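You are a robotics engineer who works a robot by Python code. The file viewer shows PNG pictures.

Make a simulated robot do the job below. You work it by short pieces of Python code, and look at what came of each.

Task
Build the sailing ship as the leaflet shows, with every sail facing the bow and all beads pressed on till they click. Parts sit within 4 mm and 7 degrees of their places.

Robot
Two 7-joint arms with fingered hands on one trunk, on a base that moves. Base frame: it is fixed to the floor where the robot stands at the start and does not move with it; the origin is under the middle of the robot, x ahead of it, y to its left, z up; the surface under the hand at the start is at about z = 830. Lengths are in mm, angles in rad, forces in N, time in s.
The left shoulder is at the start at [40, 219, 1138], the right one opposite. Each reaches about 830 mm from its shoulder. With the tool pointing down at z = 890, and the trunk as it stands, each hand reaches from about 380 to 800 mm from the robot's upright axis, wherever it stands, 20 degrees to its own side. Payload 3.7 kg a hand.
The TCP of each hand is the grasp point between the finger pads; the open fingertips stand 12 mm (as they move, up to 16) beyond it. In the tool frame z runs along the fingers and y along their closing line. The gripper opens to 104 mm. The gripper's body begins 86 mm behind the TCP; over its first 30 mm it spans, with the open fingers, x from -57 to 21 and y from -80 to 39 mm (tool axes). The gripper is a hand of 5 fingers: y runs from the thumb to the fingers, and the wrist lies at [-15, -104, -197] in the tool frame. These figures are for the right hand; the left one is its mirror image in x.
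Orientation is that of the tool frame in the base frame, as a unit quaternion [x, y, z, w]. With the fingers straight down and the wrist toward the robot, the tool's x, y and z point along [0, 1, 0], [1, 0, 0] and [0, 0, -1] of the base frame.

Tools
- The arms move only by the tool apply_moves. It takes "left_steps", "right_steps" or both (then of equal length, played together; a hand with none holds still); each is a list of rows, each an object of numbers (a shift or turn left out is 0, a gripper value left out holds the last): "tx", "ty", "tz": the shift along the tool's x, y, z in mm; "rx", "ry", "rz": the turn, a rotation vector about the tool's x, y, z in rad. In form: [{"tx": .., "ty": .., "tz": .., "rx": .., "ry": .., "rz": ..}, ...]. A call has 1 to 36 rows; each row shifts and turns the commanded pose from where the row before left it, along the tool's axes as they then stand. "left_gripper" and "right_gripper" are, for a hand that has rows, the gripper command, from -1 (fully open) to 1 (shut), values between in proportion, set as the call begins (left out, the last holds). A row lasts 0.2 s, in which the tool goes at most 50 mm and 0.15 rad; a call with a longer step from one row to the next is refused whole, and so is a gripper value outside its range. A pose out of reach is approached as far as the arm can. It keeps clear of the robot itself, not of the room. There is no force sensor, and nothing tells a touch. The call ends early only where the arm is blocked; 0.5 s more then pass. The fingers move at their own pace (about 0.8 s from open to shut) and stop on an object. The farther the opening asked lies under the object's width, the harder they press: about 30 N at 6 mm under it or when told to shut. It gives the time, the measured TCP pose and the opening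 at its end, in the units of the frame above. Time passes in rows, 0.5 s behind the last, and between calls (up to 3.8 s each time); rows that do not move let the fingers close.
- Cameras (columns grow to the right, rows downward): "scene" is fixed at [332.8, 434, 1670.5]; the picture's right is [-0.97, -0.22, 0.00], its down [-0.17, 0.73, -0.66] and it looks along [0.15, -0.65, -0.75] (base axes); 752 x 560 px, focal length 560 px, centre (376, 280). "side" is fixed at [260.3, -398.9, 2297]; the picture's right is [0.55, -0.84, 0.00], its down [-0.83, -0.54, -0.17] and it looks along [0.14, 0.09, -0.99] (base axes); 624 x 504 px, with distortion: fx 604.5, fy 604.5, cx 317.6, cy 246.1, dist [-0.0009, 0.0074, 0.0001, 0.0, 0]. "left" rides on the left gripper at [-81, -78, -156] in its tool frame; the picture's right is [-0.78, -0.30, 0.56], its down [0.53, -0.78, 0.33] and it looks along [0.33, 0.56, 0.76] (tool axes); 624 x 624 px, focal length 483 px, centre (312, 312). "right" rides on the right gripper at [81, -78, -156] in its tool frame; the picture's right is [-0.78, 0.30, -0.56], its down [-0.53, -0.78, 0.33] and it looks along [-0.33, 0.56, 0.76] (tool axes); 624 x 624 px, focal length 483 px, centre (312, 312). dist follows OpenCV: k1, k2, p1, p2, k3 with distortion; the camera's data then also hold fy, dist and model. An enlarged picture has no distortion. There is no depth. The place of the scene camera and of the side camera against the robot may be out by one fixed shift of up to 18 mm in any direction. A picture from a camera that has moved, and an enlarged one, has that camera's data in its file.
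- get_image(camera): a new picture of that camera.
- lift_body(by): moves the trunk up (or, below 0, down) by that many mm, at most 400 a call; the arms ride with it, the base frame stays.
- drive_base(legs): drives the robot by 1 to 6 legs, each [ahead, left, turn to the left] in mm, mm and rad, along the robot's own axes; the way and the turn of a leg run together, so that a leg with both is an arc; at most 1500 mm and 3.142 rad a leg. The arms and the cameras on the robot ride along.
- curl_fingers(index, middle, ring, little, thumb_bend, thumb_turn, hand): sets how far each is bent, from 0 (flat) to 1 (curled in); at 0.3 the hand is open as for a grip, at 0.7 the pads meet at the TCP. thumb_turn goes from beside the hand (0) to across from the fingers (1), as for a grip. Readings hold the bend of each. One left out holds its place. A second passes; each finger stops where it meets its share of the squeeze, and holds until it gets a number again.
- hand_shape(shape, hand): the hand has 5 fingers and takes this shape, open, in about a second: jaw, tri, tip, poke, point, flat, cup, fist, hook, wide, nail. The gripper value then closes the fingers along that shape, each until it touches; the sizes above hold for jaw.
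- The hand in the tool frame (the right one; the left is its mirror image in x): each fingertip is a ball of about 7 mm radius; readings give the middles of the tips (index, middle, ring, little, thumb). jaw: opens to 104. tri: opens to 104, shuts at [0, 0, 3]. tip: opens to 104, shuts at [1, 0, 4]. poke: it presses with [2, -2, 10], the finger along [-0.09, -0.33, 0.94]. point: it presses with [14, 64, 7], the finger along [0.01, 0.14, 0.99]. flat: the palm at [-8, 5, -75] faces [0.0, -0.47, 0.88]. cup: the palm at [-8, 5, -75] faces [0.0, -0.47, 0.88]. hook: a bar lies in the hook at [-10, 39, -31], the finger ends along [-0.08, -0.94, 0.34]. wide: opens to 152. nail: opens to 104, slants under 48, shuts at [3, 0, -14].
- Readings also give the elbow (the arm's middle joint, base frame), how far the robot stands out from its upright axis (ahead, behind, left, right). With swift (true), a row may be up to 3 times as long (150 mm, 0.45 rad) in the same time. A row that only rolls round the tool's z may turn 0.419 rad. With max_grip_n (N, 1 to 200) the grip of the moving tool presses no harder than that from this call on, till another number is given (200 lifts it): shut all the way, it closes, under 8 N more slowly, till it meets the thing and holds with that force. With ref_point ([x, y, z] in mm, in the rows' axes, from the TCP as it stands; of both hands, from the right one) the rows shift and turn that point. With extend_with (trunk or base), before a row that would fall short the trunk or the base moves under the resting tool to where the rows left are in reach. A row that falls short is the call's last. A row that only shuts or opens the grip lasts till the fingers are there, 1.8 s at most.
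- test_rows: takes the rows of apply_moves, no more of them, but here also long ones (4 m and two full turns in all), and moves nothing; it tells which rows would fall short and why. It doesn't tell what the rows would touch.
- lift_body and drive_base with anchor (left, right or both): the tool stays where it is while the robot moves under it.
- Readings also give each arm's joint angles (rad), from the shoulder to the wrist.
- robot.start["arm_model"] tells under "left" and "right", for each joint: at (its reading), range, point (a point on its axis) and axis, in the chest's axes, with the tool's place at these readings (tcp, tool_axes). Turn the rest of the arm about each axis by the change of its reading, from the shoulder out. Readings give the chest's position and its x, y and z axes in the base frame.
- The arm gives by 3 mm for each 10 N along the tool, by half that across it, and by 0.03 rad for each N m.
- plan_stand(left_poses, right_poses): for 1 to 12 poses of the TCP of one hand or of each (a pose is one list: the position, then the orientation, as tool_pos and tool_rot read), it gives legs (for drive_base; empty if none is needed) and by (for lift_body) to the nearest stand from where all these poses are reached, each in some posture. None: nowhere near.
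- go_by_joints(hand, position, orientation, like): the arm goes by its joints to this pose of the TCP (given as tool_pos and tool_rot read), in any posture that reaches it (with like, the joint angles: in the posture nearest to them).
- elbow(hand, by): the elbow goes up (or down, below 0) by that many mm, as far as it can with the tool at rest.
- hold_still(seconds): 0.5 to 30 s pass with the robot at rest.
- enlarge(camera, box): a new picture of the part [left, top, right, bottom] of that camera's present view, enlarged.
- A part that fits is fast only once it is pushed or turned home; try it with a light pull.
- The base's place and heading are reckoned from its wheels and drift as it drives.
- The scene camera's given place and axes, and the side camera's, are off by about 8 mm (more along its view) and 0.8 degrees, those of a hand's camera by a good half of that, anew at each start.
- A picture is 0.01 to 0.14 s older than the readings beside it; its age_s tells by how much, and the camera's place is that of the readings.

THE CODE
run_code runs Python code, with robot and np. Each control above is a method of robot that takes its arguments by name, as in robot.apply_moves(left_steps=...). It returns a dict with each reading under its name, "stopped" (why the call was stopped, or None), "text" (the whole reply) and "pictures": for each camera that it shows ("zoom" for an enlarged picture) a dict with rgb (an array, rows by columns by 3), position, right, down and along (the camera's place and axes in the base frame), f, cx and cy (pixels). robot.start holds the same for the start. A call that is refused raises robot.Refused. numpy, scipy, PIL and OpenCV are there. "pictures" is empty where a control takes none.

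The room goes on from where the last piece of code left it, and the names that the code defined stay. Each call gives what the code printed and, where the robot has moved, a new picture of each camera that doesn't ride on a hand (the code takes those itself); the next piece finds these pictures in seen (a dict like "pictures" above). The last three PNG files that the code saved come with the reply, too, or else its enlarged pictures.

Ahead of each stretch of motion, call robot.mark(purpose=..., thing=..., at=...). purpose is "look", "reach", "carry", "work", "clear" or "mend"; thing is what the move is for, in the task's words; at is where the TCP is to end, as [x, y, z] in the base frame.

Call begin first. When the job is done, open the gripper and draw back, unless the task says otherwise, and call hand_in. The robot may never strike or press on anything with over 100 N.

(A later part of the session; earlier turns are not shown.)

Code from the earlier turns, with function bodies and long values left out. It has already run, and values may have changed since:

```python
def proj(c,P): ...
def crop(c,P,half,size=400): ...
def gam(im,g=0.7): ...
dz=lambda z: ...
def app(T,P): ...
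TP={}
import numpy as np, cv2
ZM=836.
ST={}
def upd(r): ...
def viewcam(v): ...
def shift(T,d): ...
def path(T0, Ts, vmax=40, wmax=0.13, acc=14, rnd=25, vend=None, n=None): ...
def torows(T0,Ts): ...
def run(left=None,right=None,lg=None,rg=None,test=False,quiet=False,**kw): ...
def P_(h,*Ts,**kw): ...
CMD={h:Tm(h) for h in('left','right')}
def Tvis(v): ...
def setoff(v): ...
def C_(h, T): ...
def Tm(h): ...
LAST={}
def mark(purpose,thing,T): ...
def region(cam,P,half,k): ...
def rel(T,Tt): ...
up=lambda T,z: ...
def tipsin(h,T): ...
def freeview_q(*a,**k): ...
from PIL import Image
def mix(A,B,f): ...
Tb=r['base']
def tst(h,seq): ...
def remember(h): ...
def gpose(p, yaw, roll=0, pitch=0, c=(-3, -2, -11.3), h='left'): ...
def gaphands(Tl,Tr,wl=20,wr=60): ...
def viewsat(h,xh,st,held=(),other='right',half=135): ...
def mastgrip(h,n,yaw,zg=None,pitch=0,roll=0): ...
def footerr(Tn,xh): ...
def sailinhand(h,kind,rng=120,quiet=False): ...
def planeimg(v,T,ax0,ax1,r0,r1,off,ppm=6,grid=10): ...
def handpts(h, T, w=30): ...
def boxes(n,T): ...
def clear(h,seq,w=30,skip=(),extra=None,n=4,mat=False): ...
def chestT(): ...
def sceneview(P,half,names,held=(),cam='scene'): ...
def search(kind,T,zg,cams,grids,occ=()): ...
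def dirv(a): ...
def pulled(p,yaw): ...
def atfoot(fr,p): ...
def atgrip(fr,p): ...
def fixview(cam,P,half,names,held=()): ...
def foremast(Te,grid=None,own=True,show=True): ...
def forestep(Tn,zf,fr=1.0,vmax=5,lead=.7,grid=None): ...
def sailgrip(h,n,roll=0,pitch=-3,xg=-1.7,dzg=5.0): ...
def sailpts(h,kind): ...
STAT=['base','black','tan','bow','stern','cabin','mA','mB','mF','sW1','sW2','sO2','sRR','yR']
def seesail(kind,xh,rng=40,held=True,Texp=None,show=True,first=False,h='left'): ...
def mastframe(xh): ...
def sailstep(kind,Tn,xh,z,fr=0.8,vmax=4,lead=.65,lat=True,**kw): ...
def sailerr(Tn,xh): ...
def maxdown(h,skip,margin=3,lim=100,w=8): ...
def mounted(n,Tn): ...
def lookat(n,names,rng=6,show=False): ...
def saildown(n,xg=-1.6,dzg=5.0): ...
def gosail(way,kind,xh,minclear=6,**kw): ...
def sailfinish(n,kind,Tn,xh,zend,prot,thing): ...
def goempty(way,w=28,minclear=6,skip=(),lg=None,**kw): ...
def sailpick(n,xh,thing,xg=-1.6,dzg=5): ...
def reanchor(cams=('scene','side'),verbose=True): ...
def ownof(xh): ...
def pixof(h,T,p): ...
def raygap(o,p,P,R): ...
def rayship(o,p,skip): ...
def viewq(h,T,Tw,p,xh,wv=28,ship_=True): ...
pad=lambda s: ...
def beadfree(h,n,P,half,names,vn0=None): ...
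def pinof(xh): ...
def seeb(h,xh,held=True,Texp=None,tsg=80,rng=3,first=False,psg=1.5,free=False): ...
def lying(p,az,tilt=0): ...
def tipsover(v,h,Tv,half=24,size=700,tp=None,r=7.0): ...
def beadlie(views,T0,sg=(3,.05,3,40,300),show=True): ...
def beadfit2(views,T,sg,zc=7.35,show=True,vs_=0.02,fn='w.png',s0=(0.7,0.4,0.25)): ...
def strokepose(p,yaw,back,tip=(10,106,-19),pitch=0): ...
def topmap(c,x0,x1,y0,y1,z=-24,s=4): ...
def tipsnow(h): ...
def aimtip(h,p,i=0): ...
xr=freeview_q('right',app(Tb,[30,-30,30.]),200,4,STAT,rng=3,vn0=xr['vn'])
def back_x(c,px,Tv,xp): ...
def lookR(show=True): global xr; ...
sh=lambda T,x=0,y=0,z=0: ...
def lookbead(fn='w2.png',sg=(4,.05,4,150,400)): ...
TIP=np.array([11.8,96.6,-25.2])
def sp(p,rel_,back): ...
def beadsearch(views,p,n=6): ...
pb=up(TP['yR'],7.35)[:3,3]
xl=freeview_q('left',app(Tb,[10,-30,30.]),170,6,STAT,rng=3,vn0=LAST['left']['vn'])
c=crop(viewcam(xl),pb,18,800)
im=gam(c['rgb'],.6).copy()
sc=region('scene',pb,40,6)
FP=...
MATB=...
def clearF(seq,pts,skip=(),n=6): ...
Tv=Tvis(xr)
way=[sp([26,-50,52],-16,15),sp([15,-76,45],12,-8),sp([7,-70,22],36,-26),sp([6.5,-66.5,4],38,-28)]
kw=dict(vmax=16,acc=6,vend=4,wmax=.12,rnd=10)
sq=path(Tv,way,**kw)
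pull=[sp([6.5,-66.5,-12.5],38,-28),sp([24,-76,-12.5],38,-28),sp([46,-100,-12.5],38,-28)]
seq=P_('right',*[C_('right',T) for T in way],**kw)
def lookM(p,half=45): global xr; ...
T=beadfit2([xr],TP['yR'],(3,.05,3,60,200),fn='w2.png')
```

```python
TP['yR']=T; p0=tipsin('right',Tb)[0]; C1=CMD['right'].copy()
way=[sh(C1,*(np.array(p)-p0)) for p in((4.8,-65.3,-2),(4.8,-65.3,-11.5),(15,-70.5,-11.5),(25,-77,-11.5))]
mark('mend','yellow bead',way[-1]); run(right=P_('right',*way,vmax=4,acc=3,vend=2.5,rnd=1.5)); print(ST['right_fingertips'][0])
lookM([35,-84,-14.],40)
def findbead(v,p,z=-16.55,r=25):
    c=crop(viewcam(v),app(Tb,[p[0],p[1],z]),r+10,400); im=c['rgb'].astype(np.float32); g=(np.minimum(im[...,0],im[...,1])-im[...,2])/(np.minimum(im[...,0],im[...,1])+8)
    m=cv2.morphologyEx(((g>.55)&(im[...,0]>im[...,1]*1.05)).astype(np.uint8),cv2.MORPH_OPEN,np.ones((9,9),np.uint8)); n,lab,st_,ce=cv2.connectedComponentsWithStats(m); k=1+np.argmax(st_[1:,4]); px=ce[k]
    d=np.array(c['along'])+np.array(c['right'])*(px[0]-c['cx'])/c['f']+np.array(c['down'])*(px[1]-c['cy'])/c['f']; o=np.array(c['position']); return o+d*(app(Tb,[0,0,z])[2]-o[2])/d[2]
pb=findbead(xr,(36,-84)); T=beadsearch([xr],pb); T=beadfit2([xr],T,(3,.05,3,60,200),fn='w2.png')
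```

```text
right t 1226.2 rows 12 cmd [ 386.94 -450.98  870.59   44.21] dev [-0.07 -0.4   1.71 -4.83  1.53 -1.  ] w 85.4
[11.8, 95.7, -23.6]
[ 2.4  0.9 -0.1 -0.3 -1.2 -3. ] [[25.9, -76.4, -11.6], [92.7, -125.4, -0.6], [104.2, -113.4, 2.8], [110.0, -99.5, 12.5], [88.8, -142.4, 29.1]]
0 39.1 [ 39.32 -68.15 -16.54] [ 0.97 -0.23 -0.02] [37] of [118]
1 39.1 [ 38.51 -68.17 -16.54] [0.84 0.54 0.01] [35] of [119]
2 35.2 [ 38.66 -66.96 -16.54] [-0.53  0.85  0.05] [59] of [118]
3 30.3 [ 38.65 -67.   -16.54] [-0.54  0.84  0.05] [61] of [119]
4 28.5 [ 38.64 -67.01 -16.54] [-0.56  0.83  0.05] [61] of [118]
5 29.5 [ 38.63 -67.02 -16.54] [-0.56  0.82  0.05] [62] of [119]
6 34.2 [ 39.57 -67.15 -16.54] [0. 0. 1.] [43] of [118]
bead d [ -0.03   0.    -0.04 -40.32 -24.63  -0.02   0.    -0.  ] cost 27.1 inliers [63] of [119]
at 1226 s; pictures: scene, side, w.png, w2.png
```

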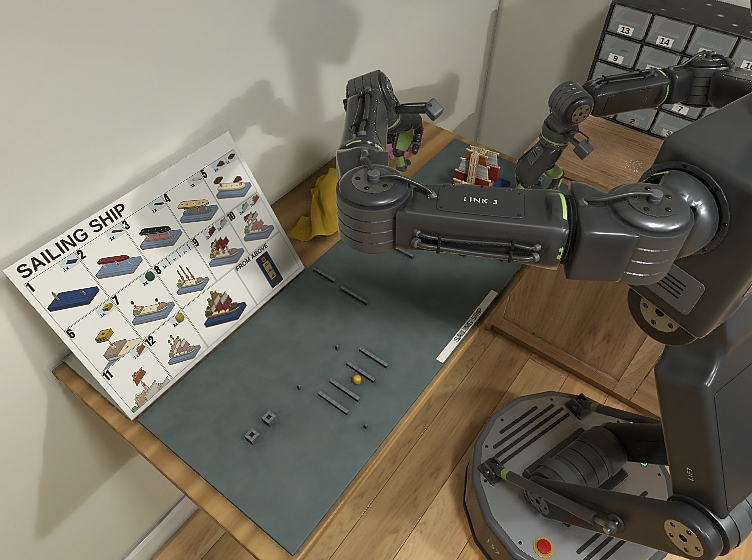

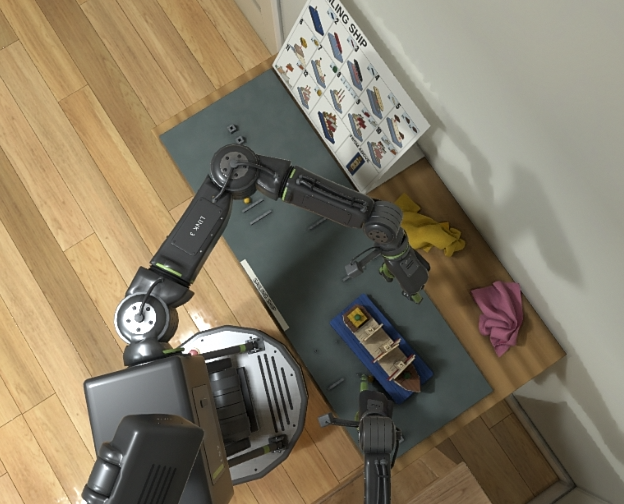

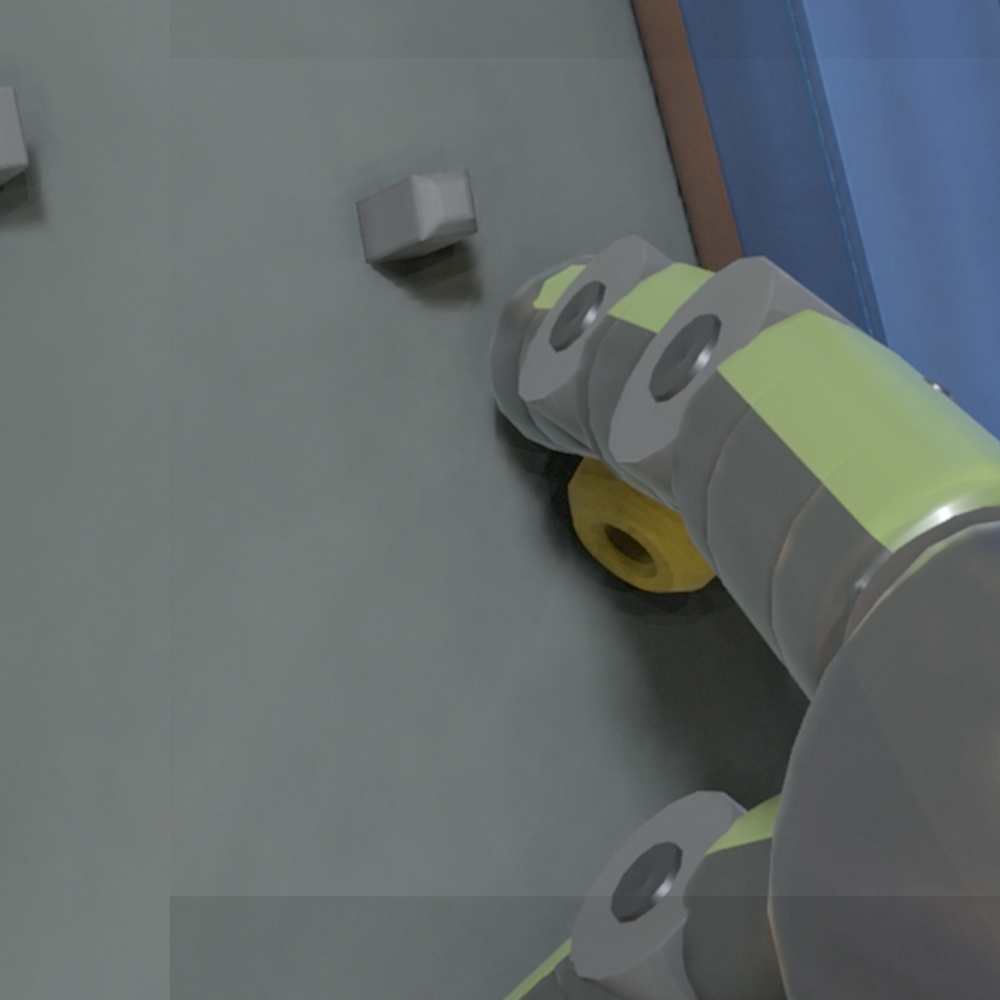

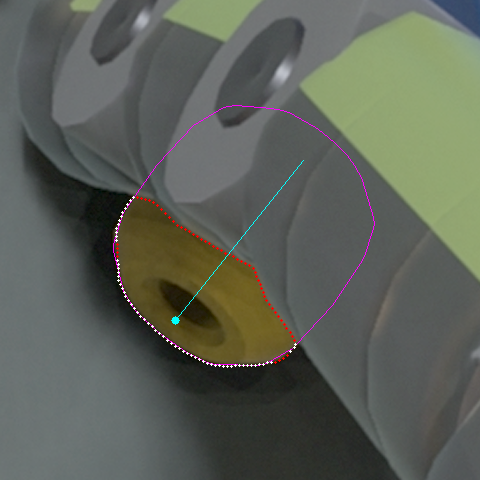

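```python
TP['yR']=T
xl=freeview_q('left',app(Tb,[10,-30,30.]),170,6,STAT,rng=2,vn0=LAST['left']['vn']); LAST['left']=xl; setoff(xl)
T=beadfit2([xr,xl],T,(3,.3,3,60,300),vs_=0.3,fn='w.png'); print('bead',rel(up(T,7.35),Tb)[:3],(Tb[:3,:3].T@T[:3,2]).round(3))
vs_=region('side',app(Tb,[35,-80,-10.]),60,6); vs_['vn']=np.zeros(6); Image.fromarray(topmap(viewcam(vs_),-5,85,-125,-35,z=-16,s=8)).save('w2.png')
print(ST["right joints allow a turn about the tool's z of"],ST["left joints allow a turn about the tool's z of"],robot.start['arm_model']['right']['range'])
```

```text
bead d [   0.12    0.13    0.05  162.33 -760.01   -0.36    0.55    0.66    0.46    0.59] cost 185.3 inliers [46, 40] of [120, 217]
bead [ 38.56 -67.06 -16.41] [ 0.19  0.98 -0.08]
[2.967, -2.967] [1.396, -3.491] [[-1.15192, 2.96706], [-0.40143, 2.56563], [-2.56563, 2.56563], [0.03491, 2.51327], [-2.86234, 2.86234], [-2.00713, 2.00713], [-3.00197, 3.00197]]
at 1226 s; pictures: w.png, w2.png
```

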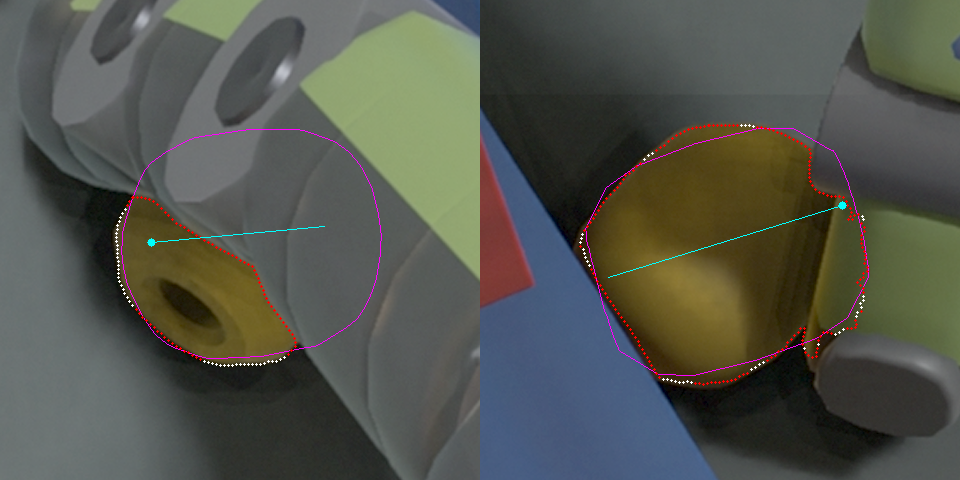

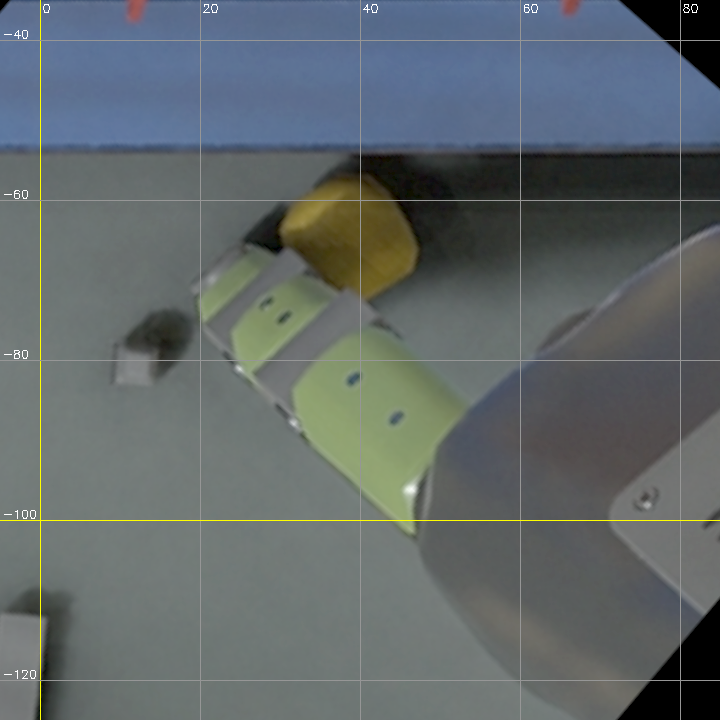

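```python
TP['yR']=lying(app(Tb,[38.6,-66.8,-16.55]),np.arctan2(.82,-.57)); p0=tipsin('right',Tb)[0]; C1=CMD['right'].copy(); ax=np.array([.57,-.82,0])
at=lambda p:sh(C1,*(np.array(p)-p0))
clearF([sh(Tvis(xr),*(np.array((37,-64.5,-4))-p0))],FP,skip=('yR',))
way=[at((24.5,-77,2)),at((36.8,-64.6,3.5)),at((36.8,-64.6,-0.5))]
run(right=P_('right',*way,vmax=6,acc=4,vend=2.5,rnd=3)); print(ST['right_fingertips'][0])
lookM([38,-70,-14.],35)
xl=freeview_q('left',app(Tb,[10,-30,30.]),170,6,STAT,rng=2,vn0=LAST['left']['vn']); LAST['left']=xl; setoff(xl)
Image.fromarray(gam(crop(viewcam(xl),app(Tb,[38,-67,-10.]),26,700)['rgb'],.5)).save('w2.png')
T=beadfit2([xr],TP['yR'],(3,.05,3,60,200),fn='w3.png'); print('bead',rel(up(T,7.35),Tb)[:3],(Tb[:3,:3].T@T[:3,2]).round(3))
```

```text
clear [((1.0, 0, 0), 'base'), ((6.9, 0, 1), 'mat'), ((14.5, 0, 11), 'peg2'), ((20.3, 0, 0), 'peg1'), ((22.5, 0, 6), 'bar2'), ((23.9, 0, 3), 'sRL')]
right t 1228.4 rows 8 cmd [ 399.91 -460.46  881.71   44.21] dev [-1.14 -0.46  1.49 -5.2  -0.37 -0.6 ] w 85.4
[11.8, 95.7, -23.6]
[ 2.6  2.1 -1.3  0.5  1.2 -2.4] [[36.6, -64.5, -0.1], [103.4, -113.5, 11.0], [114.9, -101.4, 14.5], [120.6, -87.5, 24.2], [99.4, -130.5, 40.7]]
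bead d [ -0.15   0.     0.06   0.18 -50.49  -0.01   0.     0.  ] cost 31.3 inliers [104] of [173]
bead [ 38.69 -66.66 -16.55] [-0.53  0.85 -0.  ]
at 1228 s; pictures: scene, side, w.png, w2.png, w3.png
```

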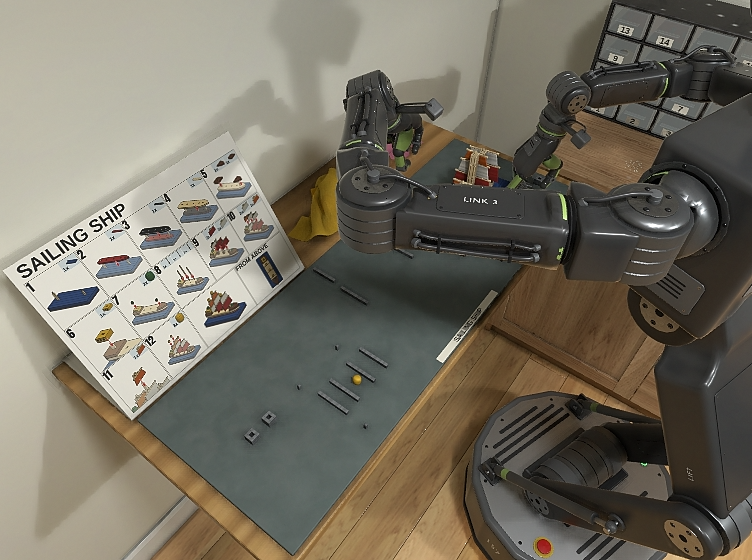

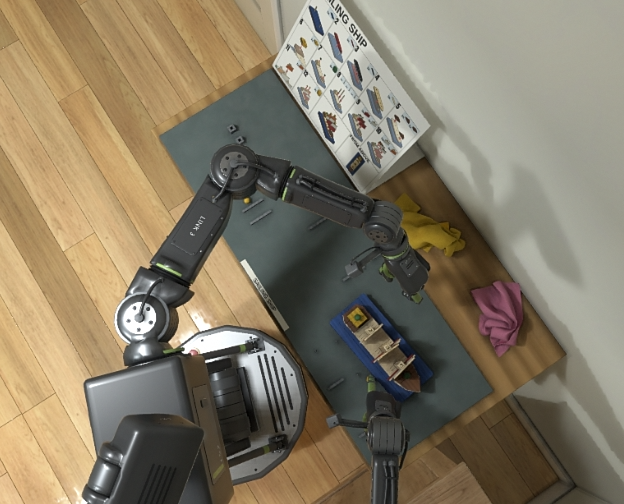

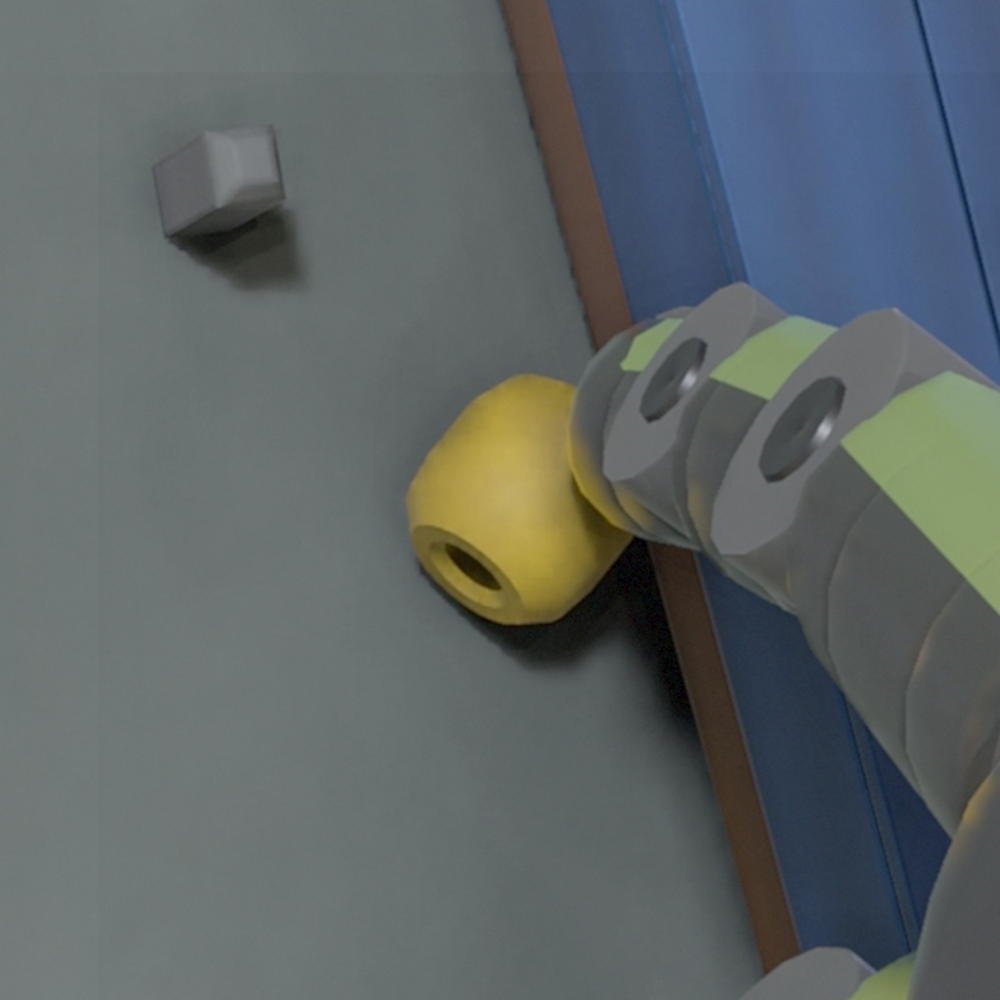

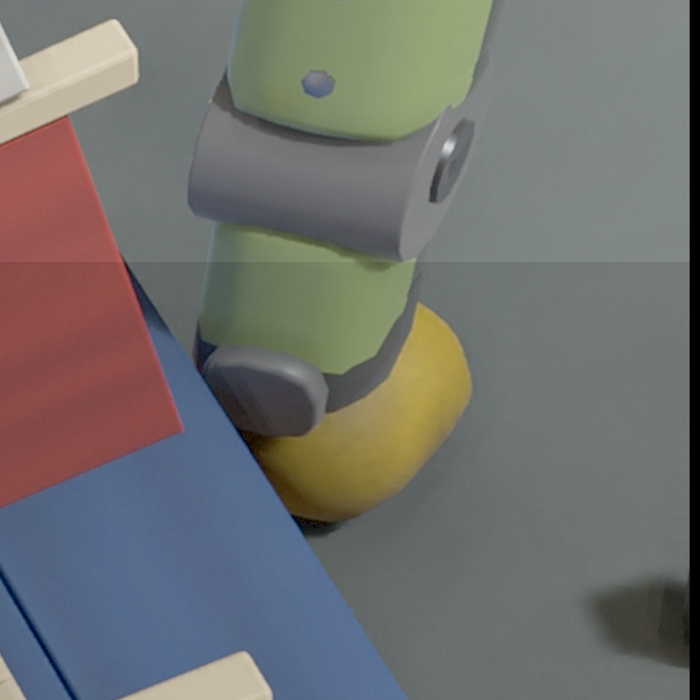

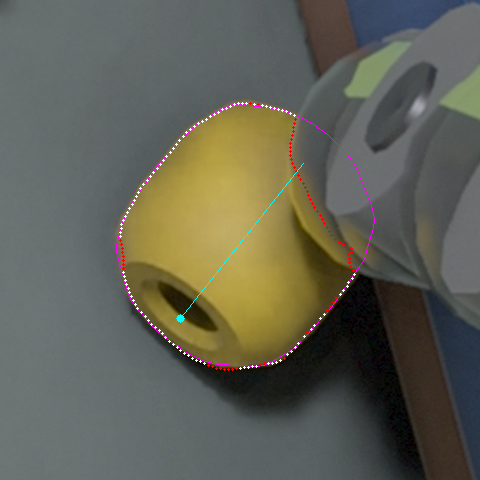

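```python
TP['yR']=T; C1=CMD['right'].copy(); ax=np.array([.53,-.85,0]); lat=np.array([.85,.53,0])
seq=[sh(C1,*(ax*s+lat*l+np.array([0,0,z]))) for s,l,z in((0,.6,-2),(.3,.9,-4),(2.5,.9,-4.6),(5.5,.9,-4.8),(9,.9,-4.8),(12.5,.9,-4.8),(16,.9,-4.8),(19.5,.9,-4.8),(22,.9,-4.8))]
mark('mend','yellow bead',seq[-1]); run(right=seq); print(ST['right_fingertips'][0])
lookM([48,-82,-14.],35)
pb=findbead(xr,(48,-82)); T=beadsearch([xr],pb); T=beadfit2([xr],T,(3,.05,3,60,200),fn='w2.png')
```

```text
right t 1230.4 rows 9 cmd [ 383.23 -474.89  876.91   44.21] dev [-1.75 -0.96  2.49 -2.65  0.11  3.43] w 86.4
[11.2, 96.4, -25.9]
[ 3.1  2.  -0.3 -0.6 -5.5 -5. ] [[49.4, -82.4, -3.0], [117.0, -132.9, 6.5], [128.5, -120.7, 9.8], [134.2, -106.8, 19.4], [113.2, -149.7, 36.3]]
0 41.9 [ 39.33 -70.44 -16.54] [ 0.56 -0.83  0.02] [113] of [185]
1 65.1 [ 38.24 -70.49 -16.54] [0.35 0.94 0.01] [51] of [185]
2 63.2 [ 38.23 -70.49 -16.54] [ 0.32  0.95 -0.  ] [47] of [185]
3 63.4 [ 38.24 -70.5  -16.54] [ 0.32  0.95 -0.  ] [50] of [186]
4 67.4 [ 38.23 -70.49 -16.54] [ 0.31  0.95 -0.01] [50] of [186]
5 37.5 [ 39.29 -70.39 -16.54] [-0.55  0.83 -0.02] [113] of [185]
6 58.6 [ 38.67 -70.57 -16.54] [-0.01 -0.    1.  ] [52] of [186]
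bead d [ 0.01 -0.    0.01  1.13 -9.09  0.01 -0.    0.  ] cost 35.8 inliers [116] of [186]
at 1231 s; pictures: scene, side, w.png, w2.png
```

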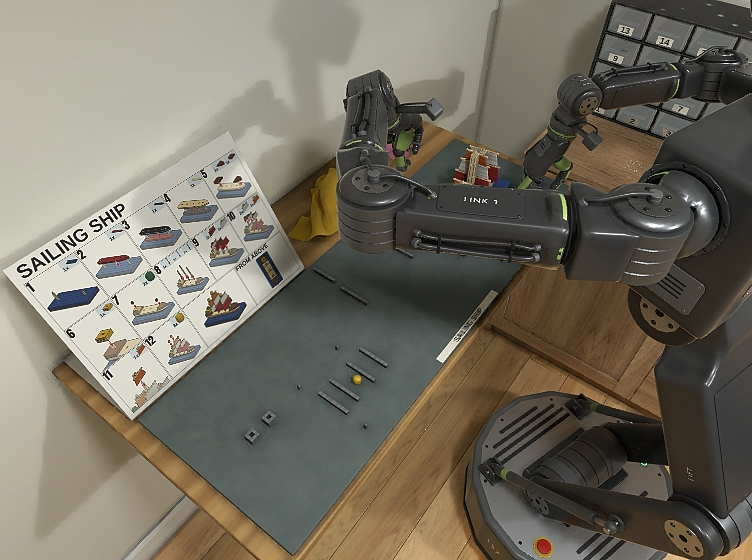

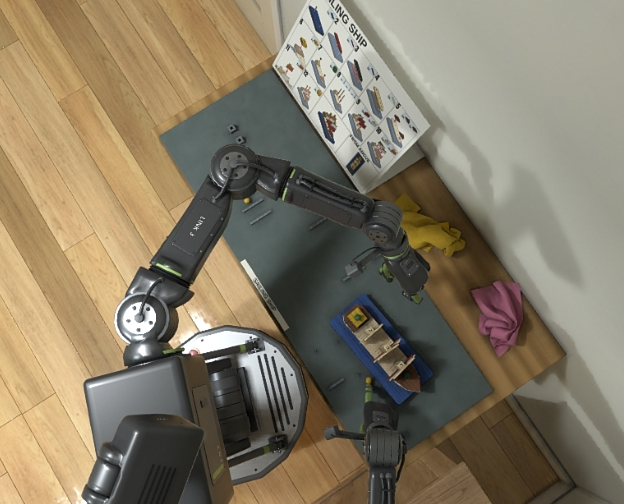

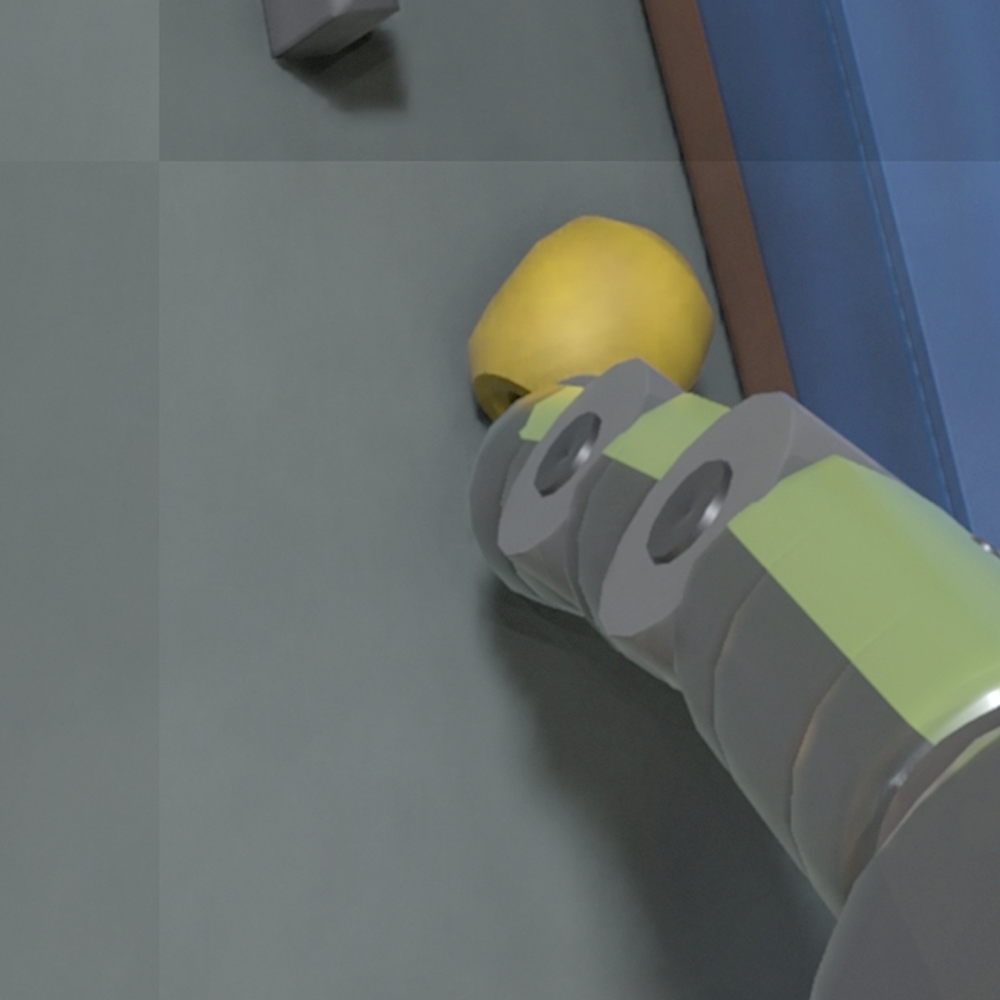

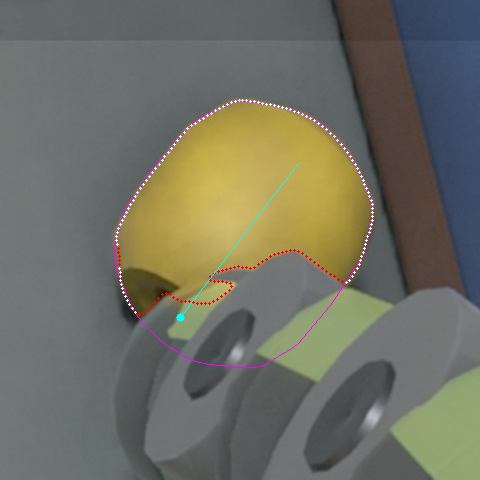

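```python
TP['yR']=T; pb=up(T,7.35)[:3,3]
def nailpts(h,w): return lambda T:handpts(h,T,w)
def gp(p,yaw,lean=0,pitch=0,h='right'): return gpose(p,yaw,lean,pitch,h=h)
for lean in(10,-10): T=gp(pb,-83.5,lean); print(lean,(Tb[:3,:3].T@T[:3,2]).round(2))
T=gp(pb,-83.5,0,10); print('pitch',(Tb[:3,:3].T@T[:3,2]).round(2))
for yaw in(-90,-83.5,-77):
  for lean in(-10,0,10):
    for pitch in(-10,0,10):
        T=gp(pb+dz(1.0),yaw,lean,pitch); print(yaw,lean,pitch,end=' '); clearF([T],nailpts('right',20),skip=('yR',),n=3)
```

```text
10 [ 0.    0.17 -0.98]
-10 [-0.   -0.17 -0.98]
pitch [-0.17  0.   -0.98]
-90 -10 -10 clear [((-8.8, 0, 24), 'sO2'), ((-3.2, 0, 12), 'sRR'), ((0.4, 0, 8), 'mat')]
-90 -10 0 clear [((-10.4, 0, 13), 'sRR'), ((-7.6, 0, 24), 'sWL'), ((-6.2, 0, 24), 'sOL')]
-90 -10 10 clear [((-12.0, 0, 24), 'sWL'), ((-10.2, 0, 24), 'sOL'), ((-10.1, 0, 13), 'sRR')]
-90 0 -10 clear [((-0.5, 0, 26), 'mB'), ((0.2, 0, 8), 'mat'), ((1.2, 0, 9), 'peg1')]
-90 0 0 clear [((1.7, 0, 1), 'mat'), ((2.1, 0, 26), 'sOL'), ((2.4, 0, 9), 'peg1')]
-90 0 10 clear [((-12.3, 0, 26), 'mA'), ((-10.4, 0, 26), 'sOL'), ((-0.8, 0, 1), 'mat')]
-90 10 -10 clear [((0.1, 0, 8), 'mat'), ((0.6, 0, 9), 'peg1'), ((3.5, 0, 26), 'mB')]
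-90 10 0 clear [((0.8, 0, 9), 'peg1'), ((1.7, 0, 1), 'mat'), ((4.3, 0, 26), 'sOL')]
-90 10 10 clear [((-6.3, 0, 26), 'mA'), ((-0.7, 0, 1), 'mat'), ((-0.6, 0, 26), 'sOL')]
-83.5 -10 -10 clear [((-1.1, 0, 9), 'peg1'), ((-0.3, 0, 24), 'sO2'), ((0.4, 0, 8), 'mat')]
-83.5 -10 0 clear [((-5.5, 0, 13), 'sRR'), ((-2.2, 0, 24), 'sWL'), ((-0.2, 0, 24), 'sOL')]
-83.5 -10 10 clear [((-8.8, 0, 24), 'sWL'), ((-7.7, 0, 13), 'sRR'), ((-6.6, 0, 24), 'sOL')]
-83.5 0 -10 clear [((-3.1, 0, 26), 'mB'), ((-1.8, 0, 9), 'peg1'), ((0.2, 0, 8), 'mat')]
-83.5 0 0 clear [((-0.1, 0, 9), 'peg1'), ((1.7, 0, 1), 'mat'), ((4.9, 0, 2), 'base')]
-83.5 0 10 clear [((-12.0, 0, 26), 'mA'), ((-10.5, 0, 26), 'sOL'), ((-0.8, 0, 1), 'mat')]
-83.5 10 -10 clear [((-2.4, 0, 9), 'peg1'), ((0.1, 0, 8), 'mat'), ((7.5, 0, 2), 'base')]
-83.5 10 0 clear [((-1.5, 0, 9), 'peg1'), ((1.7, 0, 1), 'mat'), ((6.5, 0, 2), 'base')]
-83.5 10 10 clear [((-1.0, 0, 26), 'mA'), ((-0.7, 0, 1), 'mat'), ((2.3, 0, 9), 'peg1')]
-77 -10 -10 clear [((-3.6, 0, 9), 'peg1'), ((-1.2, 0, 2), 'base'), ((-1.1, 0, 6), 'sRL')]
-77 -10 0 clear [((-2.3, 0, 3), 'base'), ((-0.9, 0, 9), 'peg1'), ((-0.8, 0, 13), 'sRR')]
-77 -10 10 clear [((-5.3, 0, 24), 'sWL'), ((-4.9, 0, 4), 'base'), ((-4.9, 0, 13), 'sRR')]
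-77 0 -10 clear [((-4.0, 0, 9), 'peg1'), ((0.2, 0, 8), 'mat'), ((1.3, 0, 2), 'base')]
-77 0 0 clear [((-1.8, 0, 9), 'peg1'), ((0.7, 0, 3), 'base'), ((1.7, 0, 1), 'mat')]
-77 0 10 clear [((-5.9, 0, 26), 'mA'), ((-5.3, 0, 26), 'sOL'), ((-2.0, 0, 4), 'base')]
-77 10 -10 clear [((-4.2, 0, 9), 'peg1'), ((0.1, 0, 8), 'mat'), ((3.8, 0, 2), 'base')]
-77 10 0 clear [((-2.5, 0, 9), 'peg1'), ((1.7, 0, 1), 'mat'), ((2.6, 0, 2), 'base')]
-77 10 10 clear [((-0.7, 0, 1), 'mat'), ((1.0, 0, 4), 'base'), ((2.0, 0, 9), 'peg1')]
at 1231 s; pictures: none, as the robot has not moved
```

```python
pB_=app(Tb,[52,-116,-16.55])
for yaw in(-10,10,30,50,70,95):
    T=gp(pB_,yaw,47); print(yaw,'toolz',(Tb[:3,:3].T@T[:3,2]).round(2),end=' '); clearF([T],nailpts('right',22),skip=('yR',),n=4)
    t=robot.test_rows(right_steps=torows(CMD['right'],P_('right',shift(gp(pB_,yaw,0),dz(30)),T,vmax=150,wmax=.14,acc=100,vend=100)))['text']; print('   ',t[:260].split('right fingertips')[0])
for yaw in(0,15,30):
    T=gp(app(Tb,[50,0,117.8]),yaw,-43); print('thread',yaw,(Tb[:3,:3].T@T[:3,2]).round(2),end=' '); clearF([T],nailpts('right',15),skip=('yR','mF'),n=4)
```

```text
-10 toolz [-0.7   0.21 -0.68] clear [((-15.8, 0, 16), 'mat'), ((1.9, 0, 19), 'bar2'), ((4.7, 0, 16), 'peg2'), ((11.9, 0, 4), 'base')]
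    every row is in reach

10 toolz [-0.73 -0.04 -0.68] clear [((-15.8, 0, 16), 'mat'), ((-4.1, 0, 16), 'peg2'), ((3.3, 0, 19), 'bar2'), ((4.2, 0, 4), 'base')]
    every row is in reach

30 toolz [-0.67 -0.29 -0.68] clear [((-15.8, 0, 16), 'mat'), ((-8.3, 0, 19), 'peg2'), ((-5.7, 0, 22), 'base'), ((18.4, 0, 12), 'bar2')]
    every row is in reach

50 toolz [-0.53 -0.5  -0.68] clear [((-15.8, 0, 16), 'mat'), ((-12.3, 0, 22), 'base'), ((1.9, 0, 22), 'tan'), ((6.3, 0, 19), 'peg2')]
    every row is in reach

70 toolz [-0.33 -0.65 -0.68] clear [((-16.4, 0, 23), 'tan'), ((-16.0, 0, 23), 'bow'), ((-15.8, 0, 16), 'mat'), ((-12.3, 0, 22), 'base')]
    every row is in reach

95 toolz [-0.02 -0.73 -0.68] clear [((-30.6, 0, 23), 'bow'), ((-28.8, 0, 23), 'tan'), ((-24.8, 0, 23), 'sRL'), ((-19.3, 0, 23), 'black')]
    every row is in reach

thread 0 [ 0.68 -0.08 -0.73] clear [((3.4, 0, 1), 'sW1'), ((9.2, 0, 12), 'sOL'), ((9.5, 0, 12), 'mA'), ((25.6, 0, 9), 'sWL')]
thread 15 [ 0.67  0.1  -0.73] clear [((3.7, 0, 8), 'sW1'), ((9.2, 0, 5), 'sOL'), ((15.4, 0, 6), 'mA'), ((21.2, 0, 3), 'sWL')]
thread 30 [ 0.63  0.27 -0.73] clear [((1.2, 0, 4), 'sOL'), ((3.2, 0, 8), 'sW1'), ((7.0, 0, 6), 'mA'), ((15.4, 0, 3), 'sWL')]
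at 1231 s; pictures: scene, side
```

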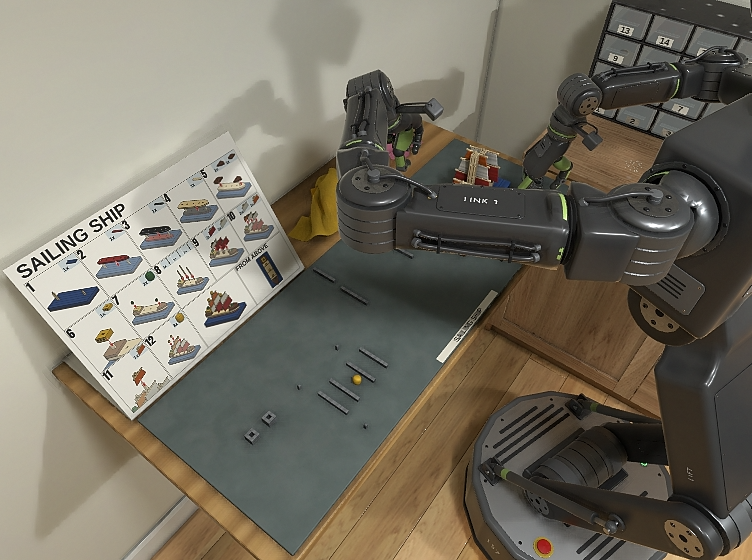

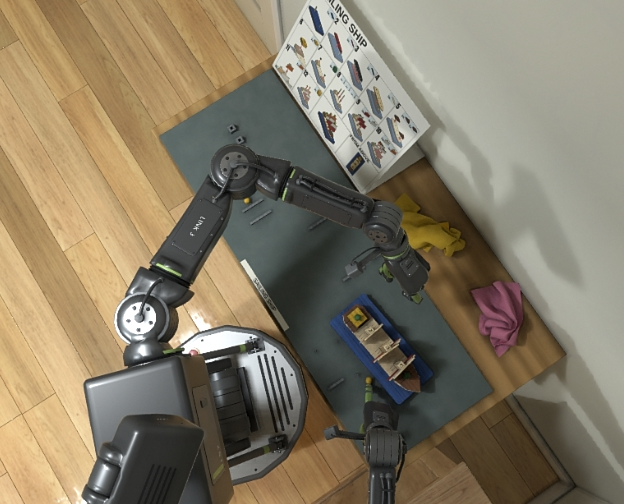

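```python
for yaw in(-10,10,30,50,70,95):
    T=gp(pB_,yaw,-47); print(yaw,'toolz',(Tb[:3,:3].T@T[:3,2]).round(2),end=' '); clearF([T],nailpts('right',22),skip=('yR',),n=4)
    t=robot.test_rows(right_steps=torows(CMD['right'],P_('right',shift(gp(pB_,yaw,0),dz(30)),T,vmax=150,wmax=.14,acc=100,vend=100)))['text']; print('   ',t[:260].split('right fingertips')[0])
for yaw in(0,15,30):
    T=gp(app(Tb,[50,0,117.8]),yaw,43); print('thread',yaw,(Tb[:3,:3].T@T[:3,2]).round(2),end=' '); clearF([T],nailpts('right',15),skip=('yR','mF'),n=4)
```

```text
-10 toolz [ 0.7  -0.21 -0.68] clear [((1.2, 0, 4), 'base'), ((1.8, 0, 0), 'mat'), ((19.7, 0, 10), 'bar1'), ((20.4, 0, 5), 'peg1')]
    every row is in reach

10 toolz [ 0.73  0.04 -0.68] clear [((1.8, 0, 0), 'mat'), ((6.3, 0, 4), 'base'), ((9.5, 0, 4), 'peg1'), ((22.1, 0, 12), 'bar1')]
    every row is in reach

30 toolz [ 0.67  0.29 -0.68] clear [((0.3, 0, 4), 'peg1'), ((1.8, 0, 0), 'mat'), ((16.7, 0, 4), 'base'), ((22.1, 0, 5), 'bar1')]
    every row is in reach

50 toolz [ 0.53  0.5  -0.68] clear [((1.8, 0, 0), 'mat'), ((5.0, 0, 2), 'peg1'), ((9.7, 0, 4), 'bar1'), ((31.0, 0, 2), 'base')]
    every row is in reach

70 toolz [ 0.33  0.65 -0.68] clear [((1.8, 0, 0), 'mat'), ((4.4, 0, 3), 'bar1'), ((14.0, 0, 2), 'peg1'), ((27.7, 0, 9), 'bar2')]
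    every row is in reach

95 toolz [ 0.02  0.73 -0.68] clear [((1.8, 0, 0), 'mat'), ((5.5, 0, 3), 'bar1'), ((21.6, 0, 9), 'bar2'), ((24.1, 0, 9), 'peg2')]
    every row is in reach

thread 0 [-0.68  0.08 -0.73] clear [((2.6, 0, 8), 'sW1'), ((34.0, 0, 8), 'sRL'), ((35.1, 0, 8), 'sWL'), ((36.0, 0, 0), 'sOL')]
thread 15 [-0.67 -0.1  -0.73] clear [((2.8, 0, 8), 'sW1'), ((30.1, 0, 2), 'sOL'), ((30.6, 0, 15), 'sRL'), ((33.6, 0, 1), 'sWL')]
thread 30 [-0.63 -0.27 -0.73] clear [((2.7, 0, 8), 'sW1'), ((22.0, 0, 2), 'sOL'), ((26.0, 0, 2), 'sWL'), ((26.8, 0, 15), 'sRL')]
at 1231 s; pictures: scene, side
```

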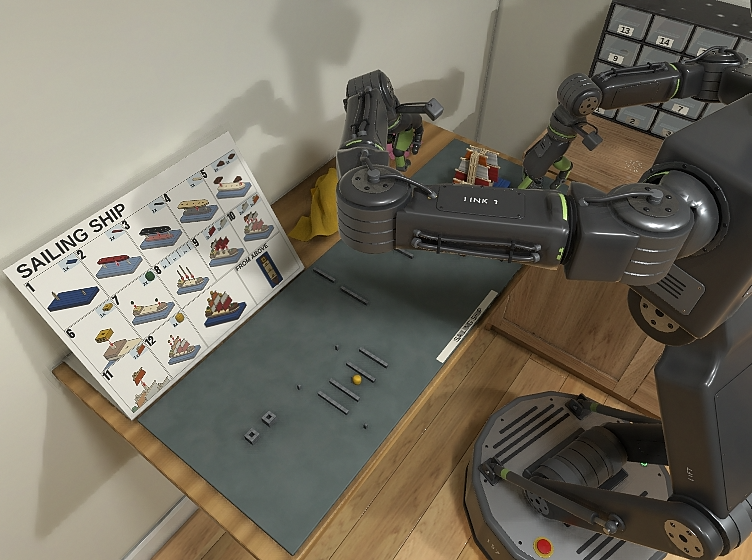

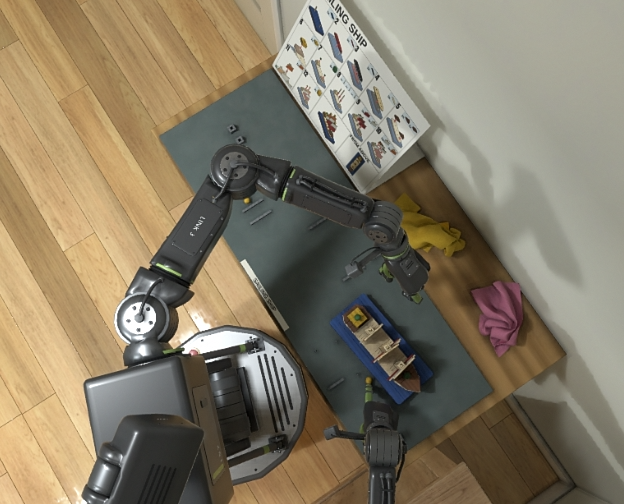

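```python
VT=np.array([-2.5,59,3.5])
def vp(p,rel_,back=0): return strokepose(p,6.5+rel_,back,tip=VT)
Tv=Tvis(xr); way=[shift(mix(Tv,vp([39,-100,22],0),.3),dz(22)),vp([39,-100,22],0)]; kw=dict(vmax=16,acc=6,vend=4,wmax=.13,rnd=10)
clearF(path(Tv,way,**kw)[1:],FP); seq=P_('right',*[C_('right',T) for T in way],**kw); tst('right',seq)
mark('mend','yellow bead',vp([39.3,-62.5,-6],0)); run(right=seq)
upd(robot.hand_shape(shape='tri',hand='right')); print(ST['right_shape'],ST['right_width'],ST['right_bend'],ST['right_fingertips'])
lookM([39,-85,-5.],70)
```

```text
clear [((5.8, 0, 1), 'yR'), ((17.7, 0, 0), 'base'), ((18.9, 8, 0), 'sRR'), ((20.8, 0, 1), 'mat'), ((26.1, 3, 0), 'sRL'), ((26.6, 0, 6), 'bar2')]
10 every row is in reach
right 
right t 1233.1 rows 10 cmd [ 366.89 -394.44  882.63    6.09] dev [-1.66 -1.13  3.17  0.15 -0.22  0.07] w 85.2
tri 95.3 [0.3, 0.32, 0.93, 0.94, 0.35, 0.98] [[9.1, 59.2, 2.5], [-8.6, 56.8, 3.3], [-24.8, -8.0, -52.7], [-36.7, -9.5, -58.7], [0.1, -54.5, 2.3]]
[ 1.3  0.3  1.   1.  -2.9 -1.8] [[26.4, -99.7, 22.6], [44.1, -102.2, 21.8], [60.0, -167.2, 77.6], [71.9, -168.8, 83.6], [34.8, -213.5, 22.6]]
at 1235 s; pictures: scene, side, w.png
```

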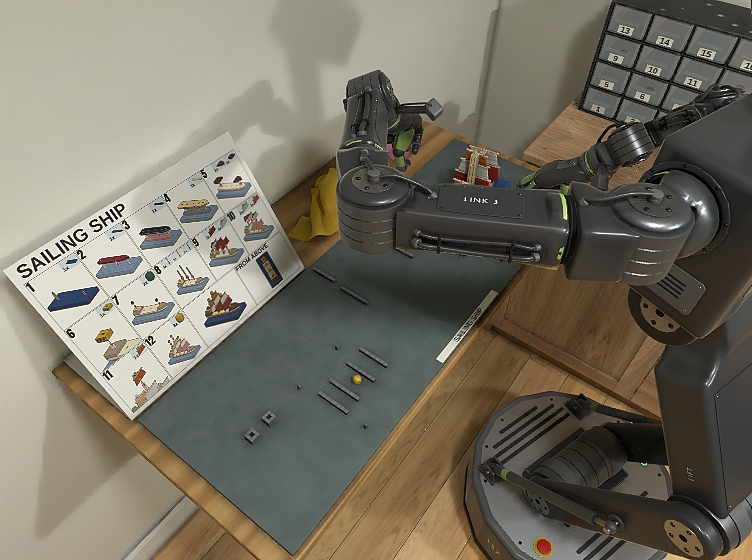

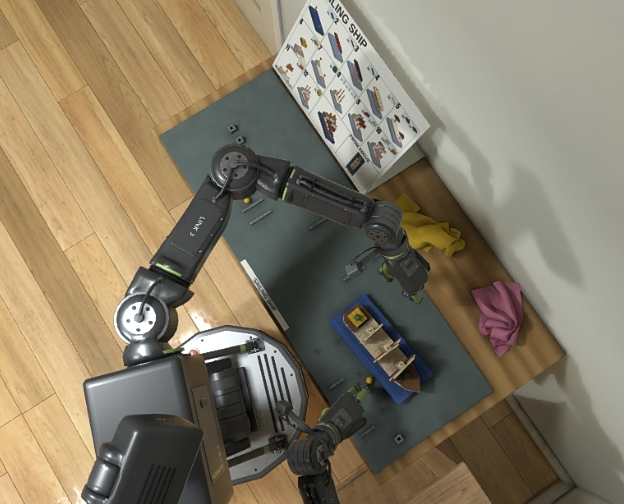

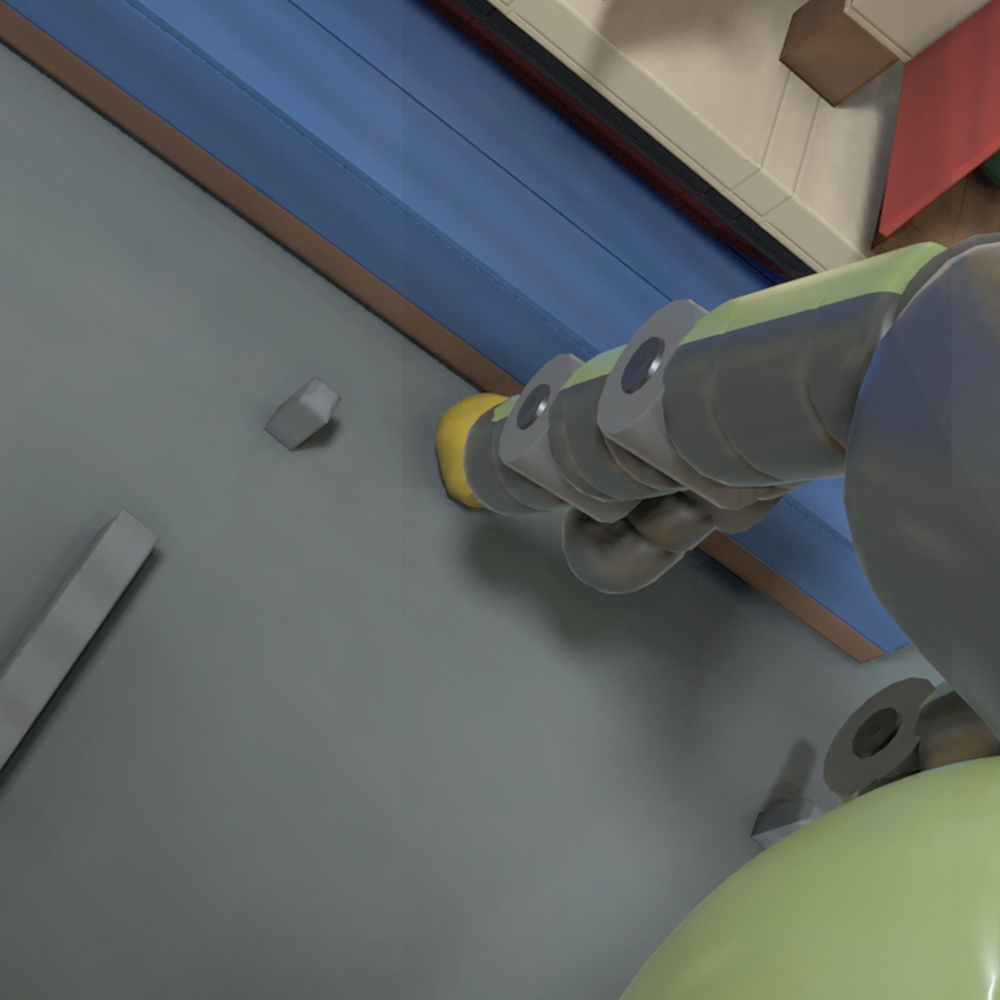

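```python
def vmid(): return tipsin('right',Tb)[:2].mean(0)
d=np.array([39.8,-64.5,5])-vmid(); C1=CMD['right'].copy()
run(right=P_('right',sh(C1,d[0]*.9,d[1]*.9,d[2]*.35),sh(C1,*d),vmax=9,acc=5,vend=3,rnd=6)); print(ST['right_width'],ST['right_fingertips'])
lookM([39,-70,-5.],40)
T=beadfit2([xr],TP['yR'],(3,.05,3,60,200),fn='w3.png'); print('bead',rel(up(T,7.35),Tb)[:3],(Tb[:3,:3].T@T[:3,2]).round(3))
xl=freeview_q('left',app(Tb,[10,-30,30.]),170,6,STAT,rng=2,vn0=LAST['left']['vn']); LAST['left']=xl; setoff(xl)
Image.fromarray(gam(crop(viewcam(xl),app(Tb,[38,-64,10.]),45,700)['rgb'],.5)).save('w2.png')
```

```text
right t 1236.7 rows 8 cmd [ 403.62 -394.78  865.4     6.09] dev [-0.85 -0.61  3.1  -0.58  2.51  2.87] w 101.7
101.7 [[9.1, 59.2, 2.5], [-7.9, 59.9, 4.6], [-25.1, -8.5, -54.9], [-37.4, -8.8, -61.0], [-0.4, -60.5, 2.3]]
[ 2.3  0.8  0.8  0.6 -2.4 -2.9] [[30.5, -63.3, 5.7], [47.5, -62.7, 3.6], [64.6, -131.2, 63.0], [76.9, -131.6, 69.0], [39.5, -183.1, 5.8]]
bead d [ -0.95   0.     0.78 -27.76 -21.46  -0.     0.    -0.  ] cost 14.9 inliers [149] of [182]
bead [ 39.64 -69.22 -16.55] [-0.52  0.85  0.01]
at 1237 s; pictures: scene, side, w.png, w3.png, w2.png
```

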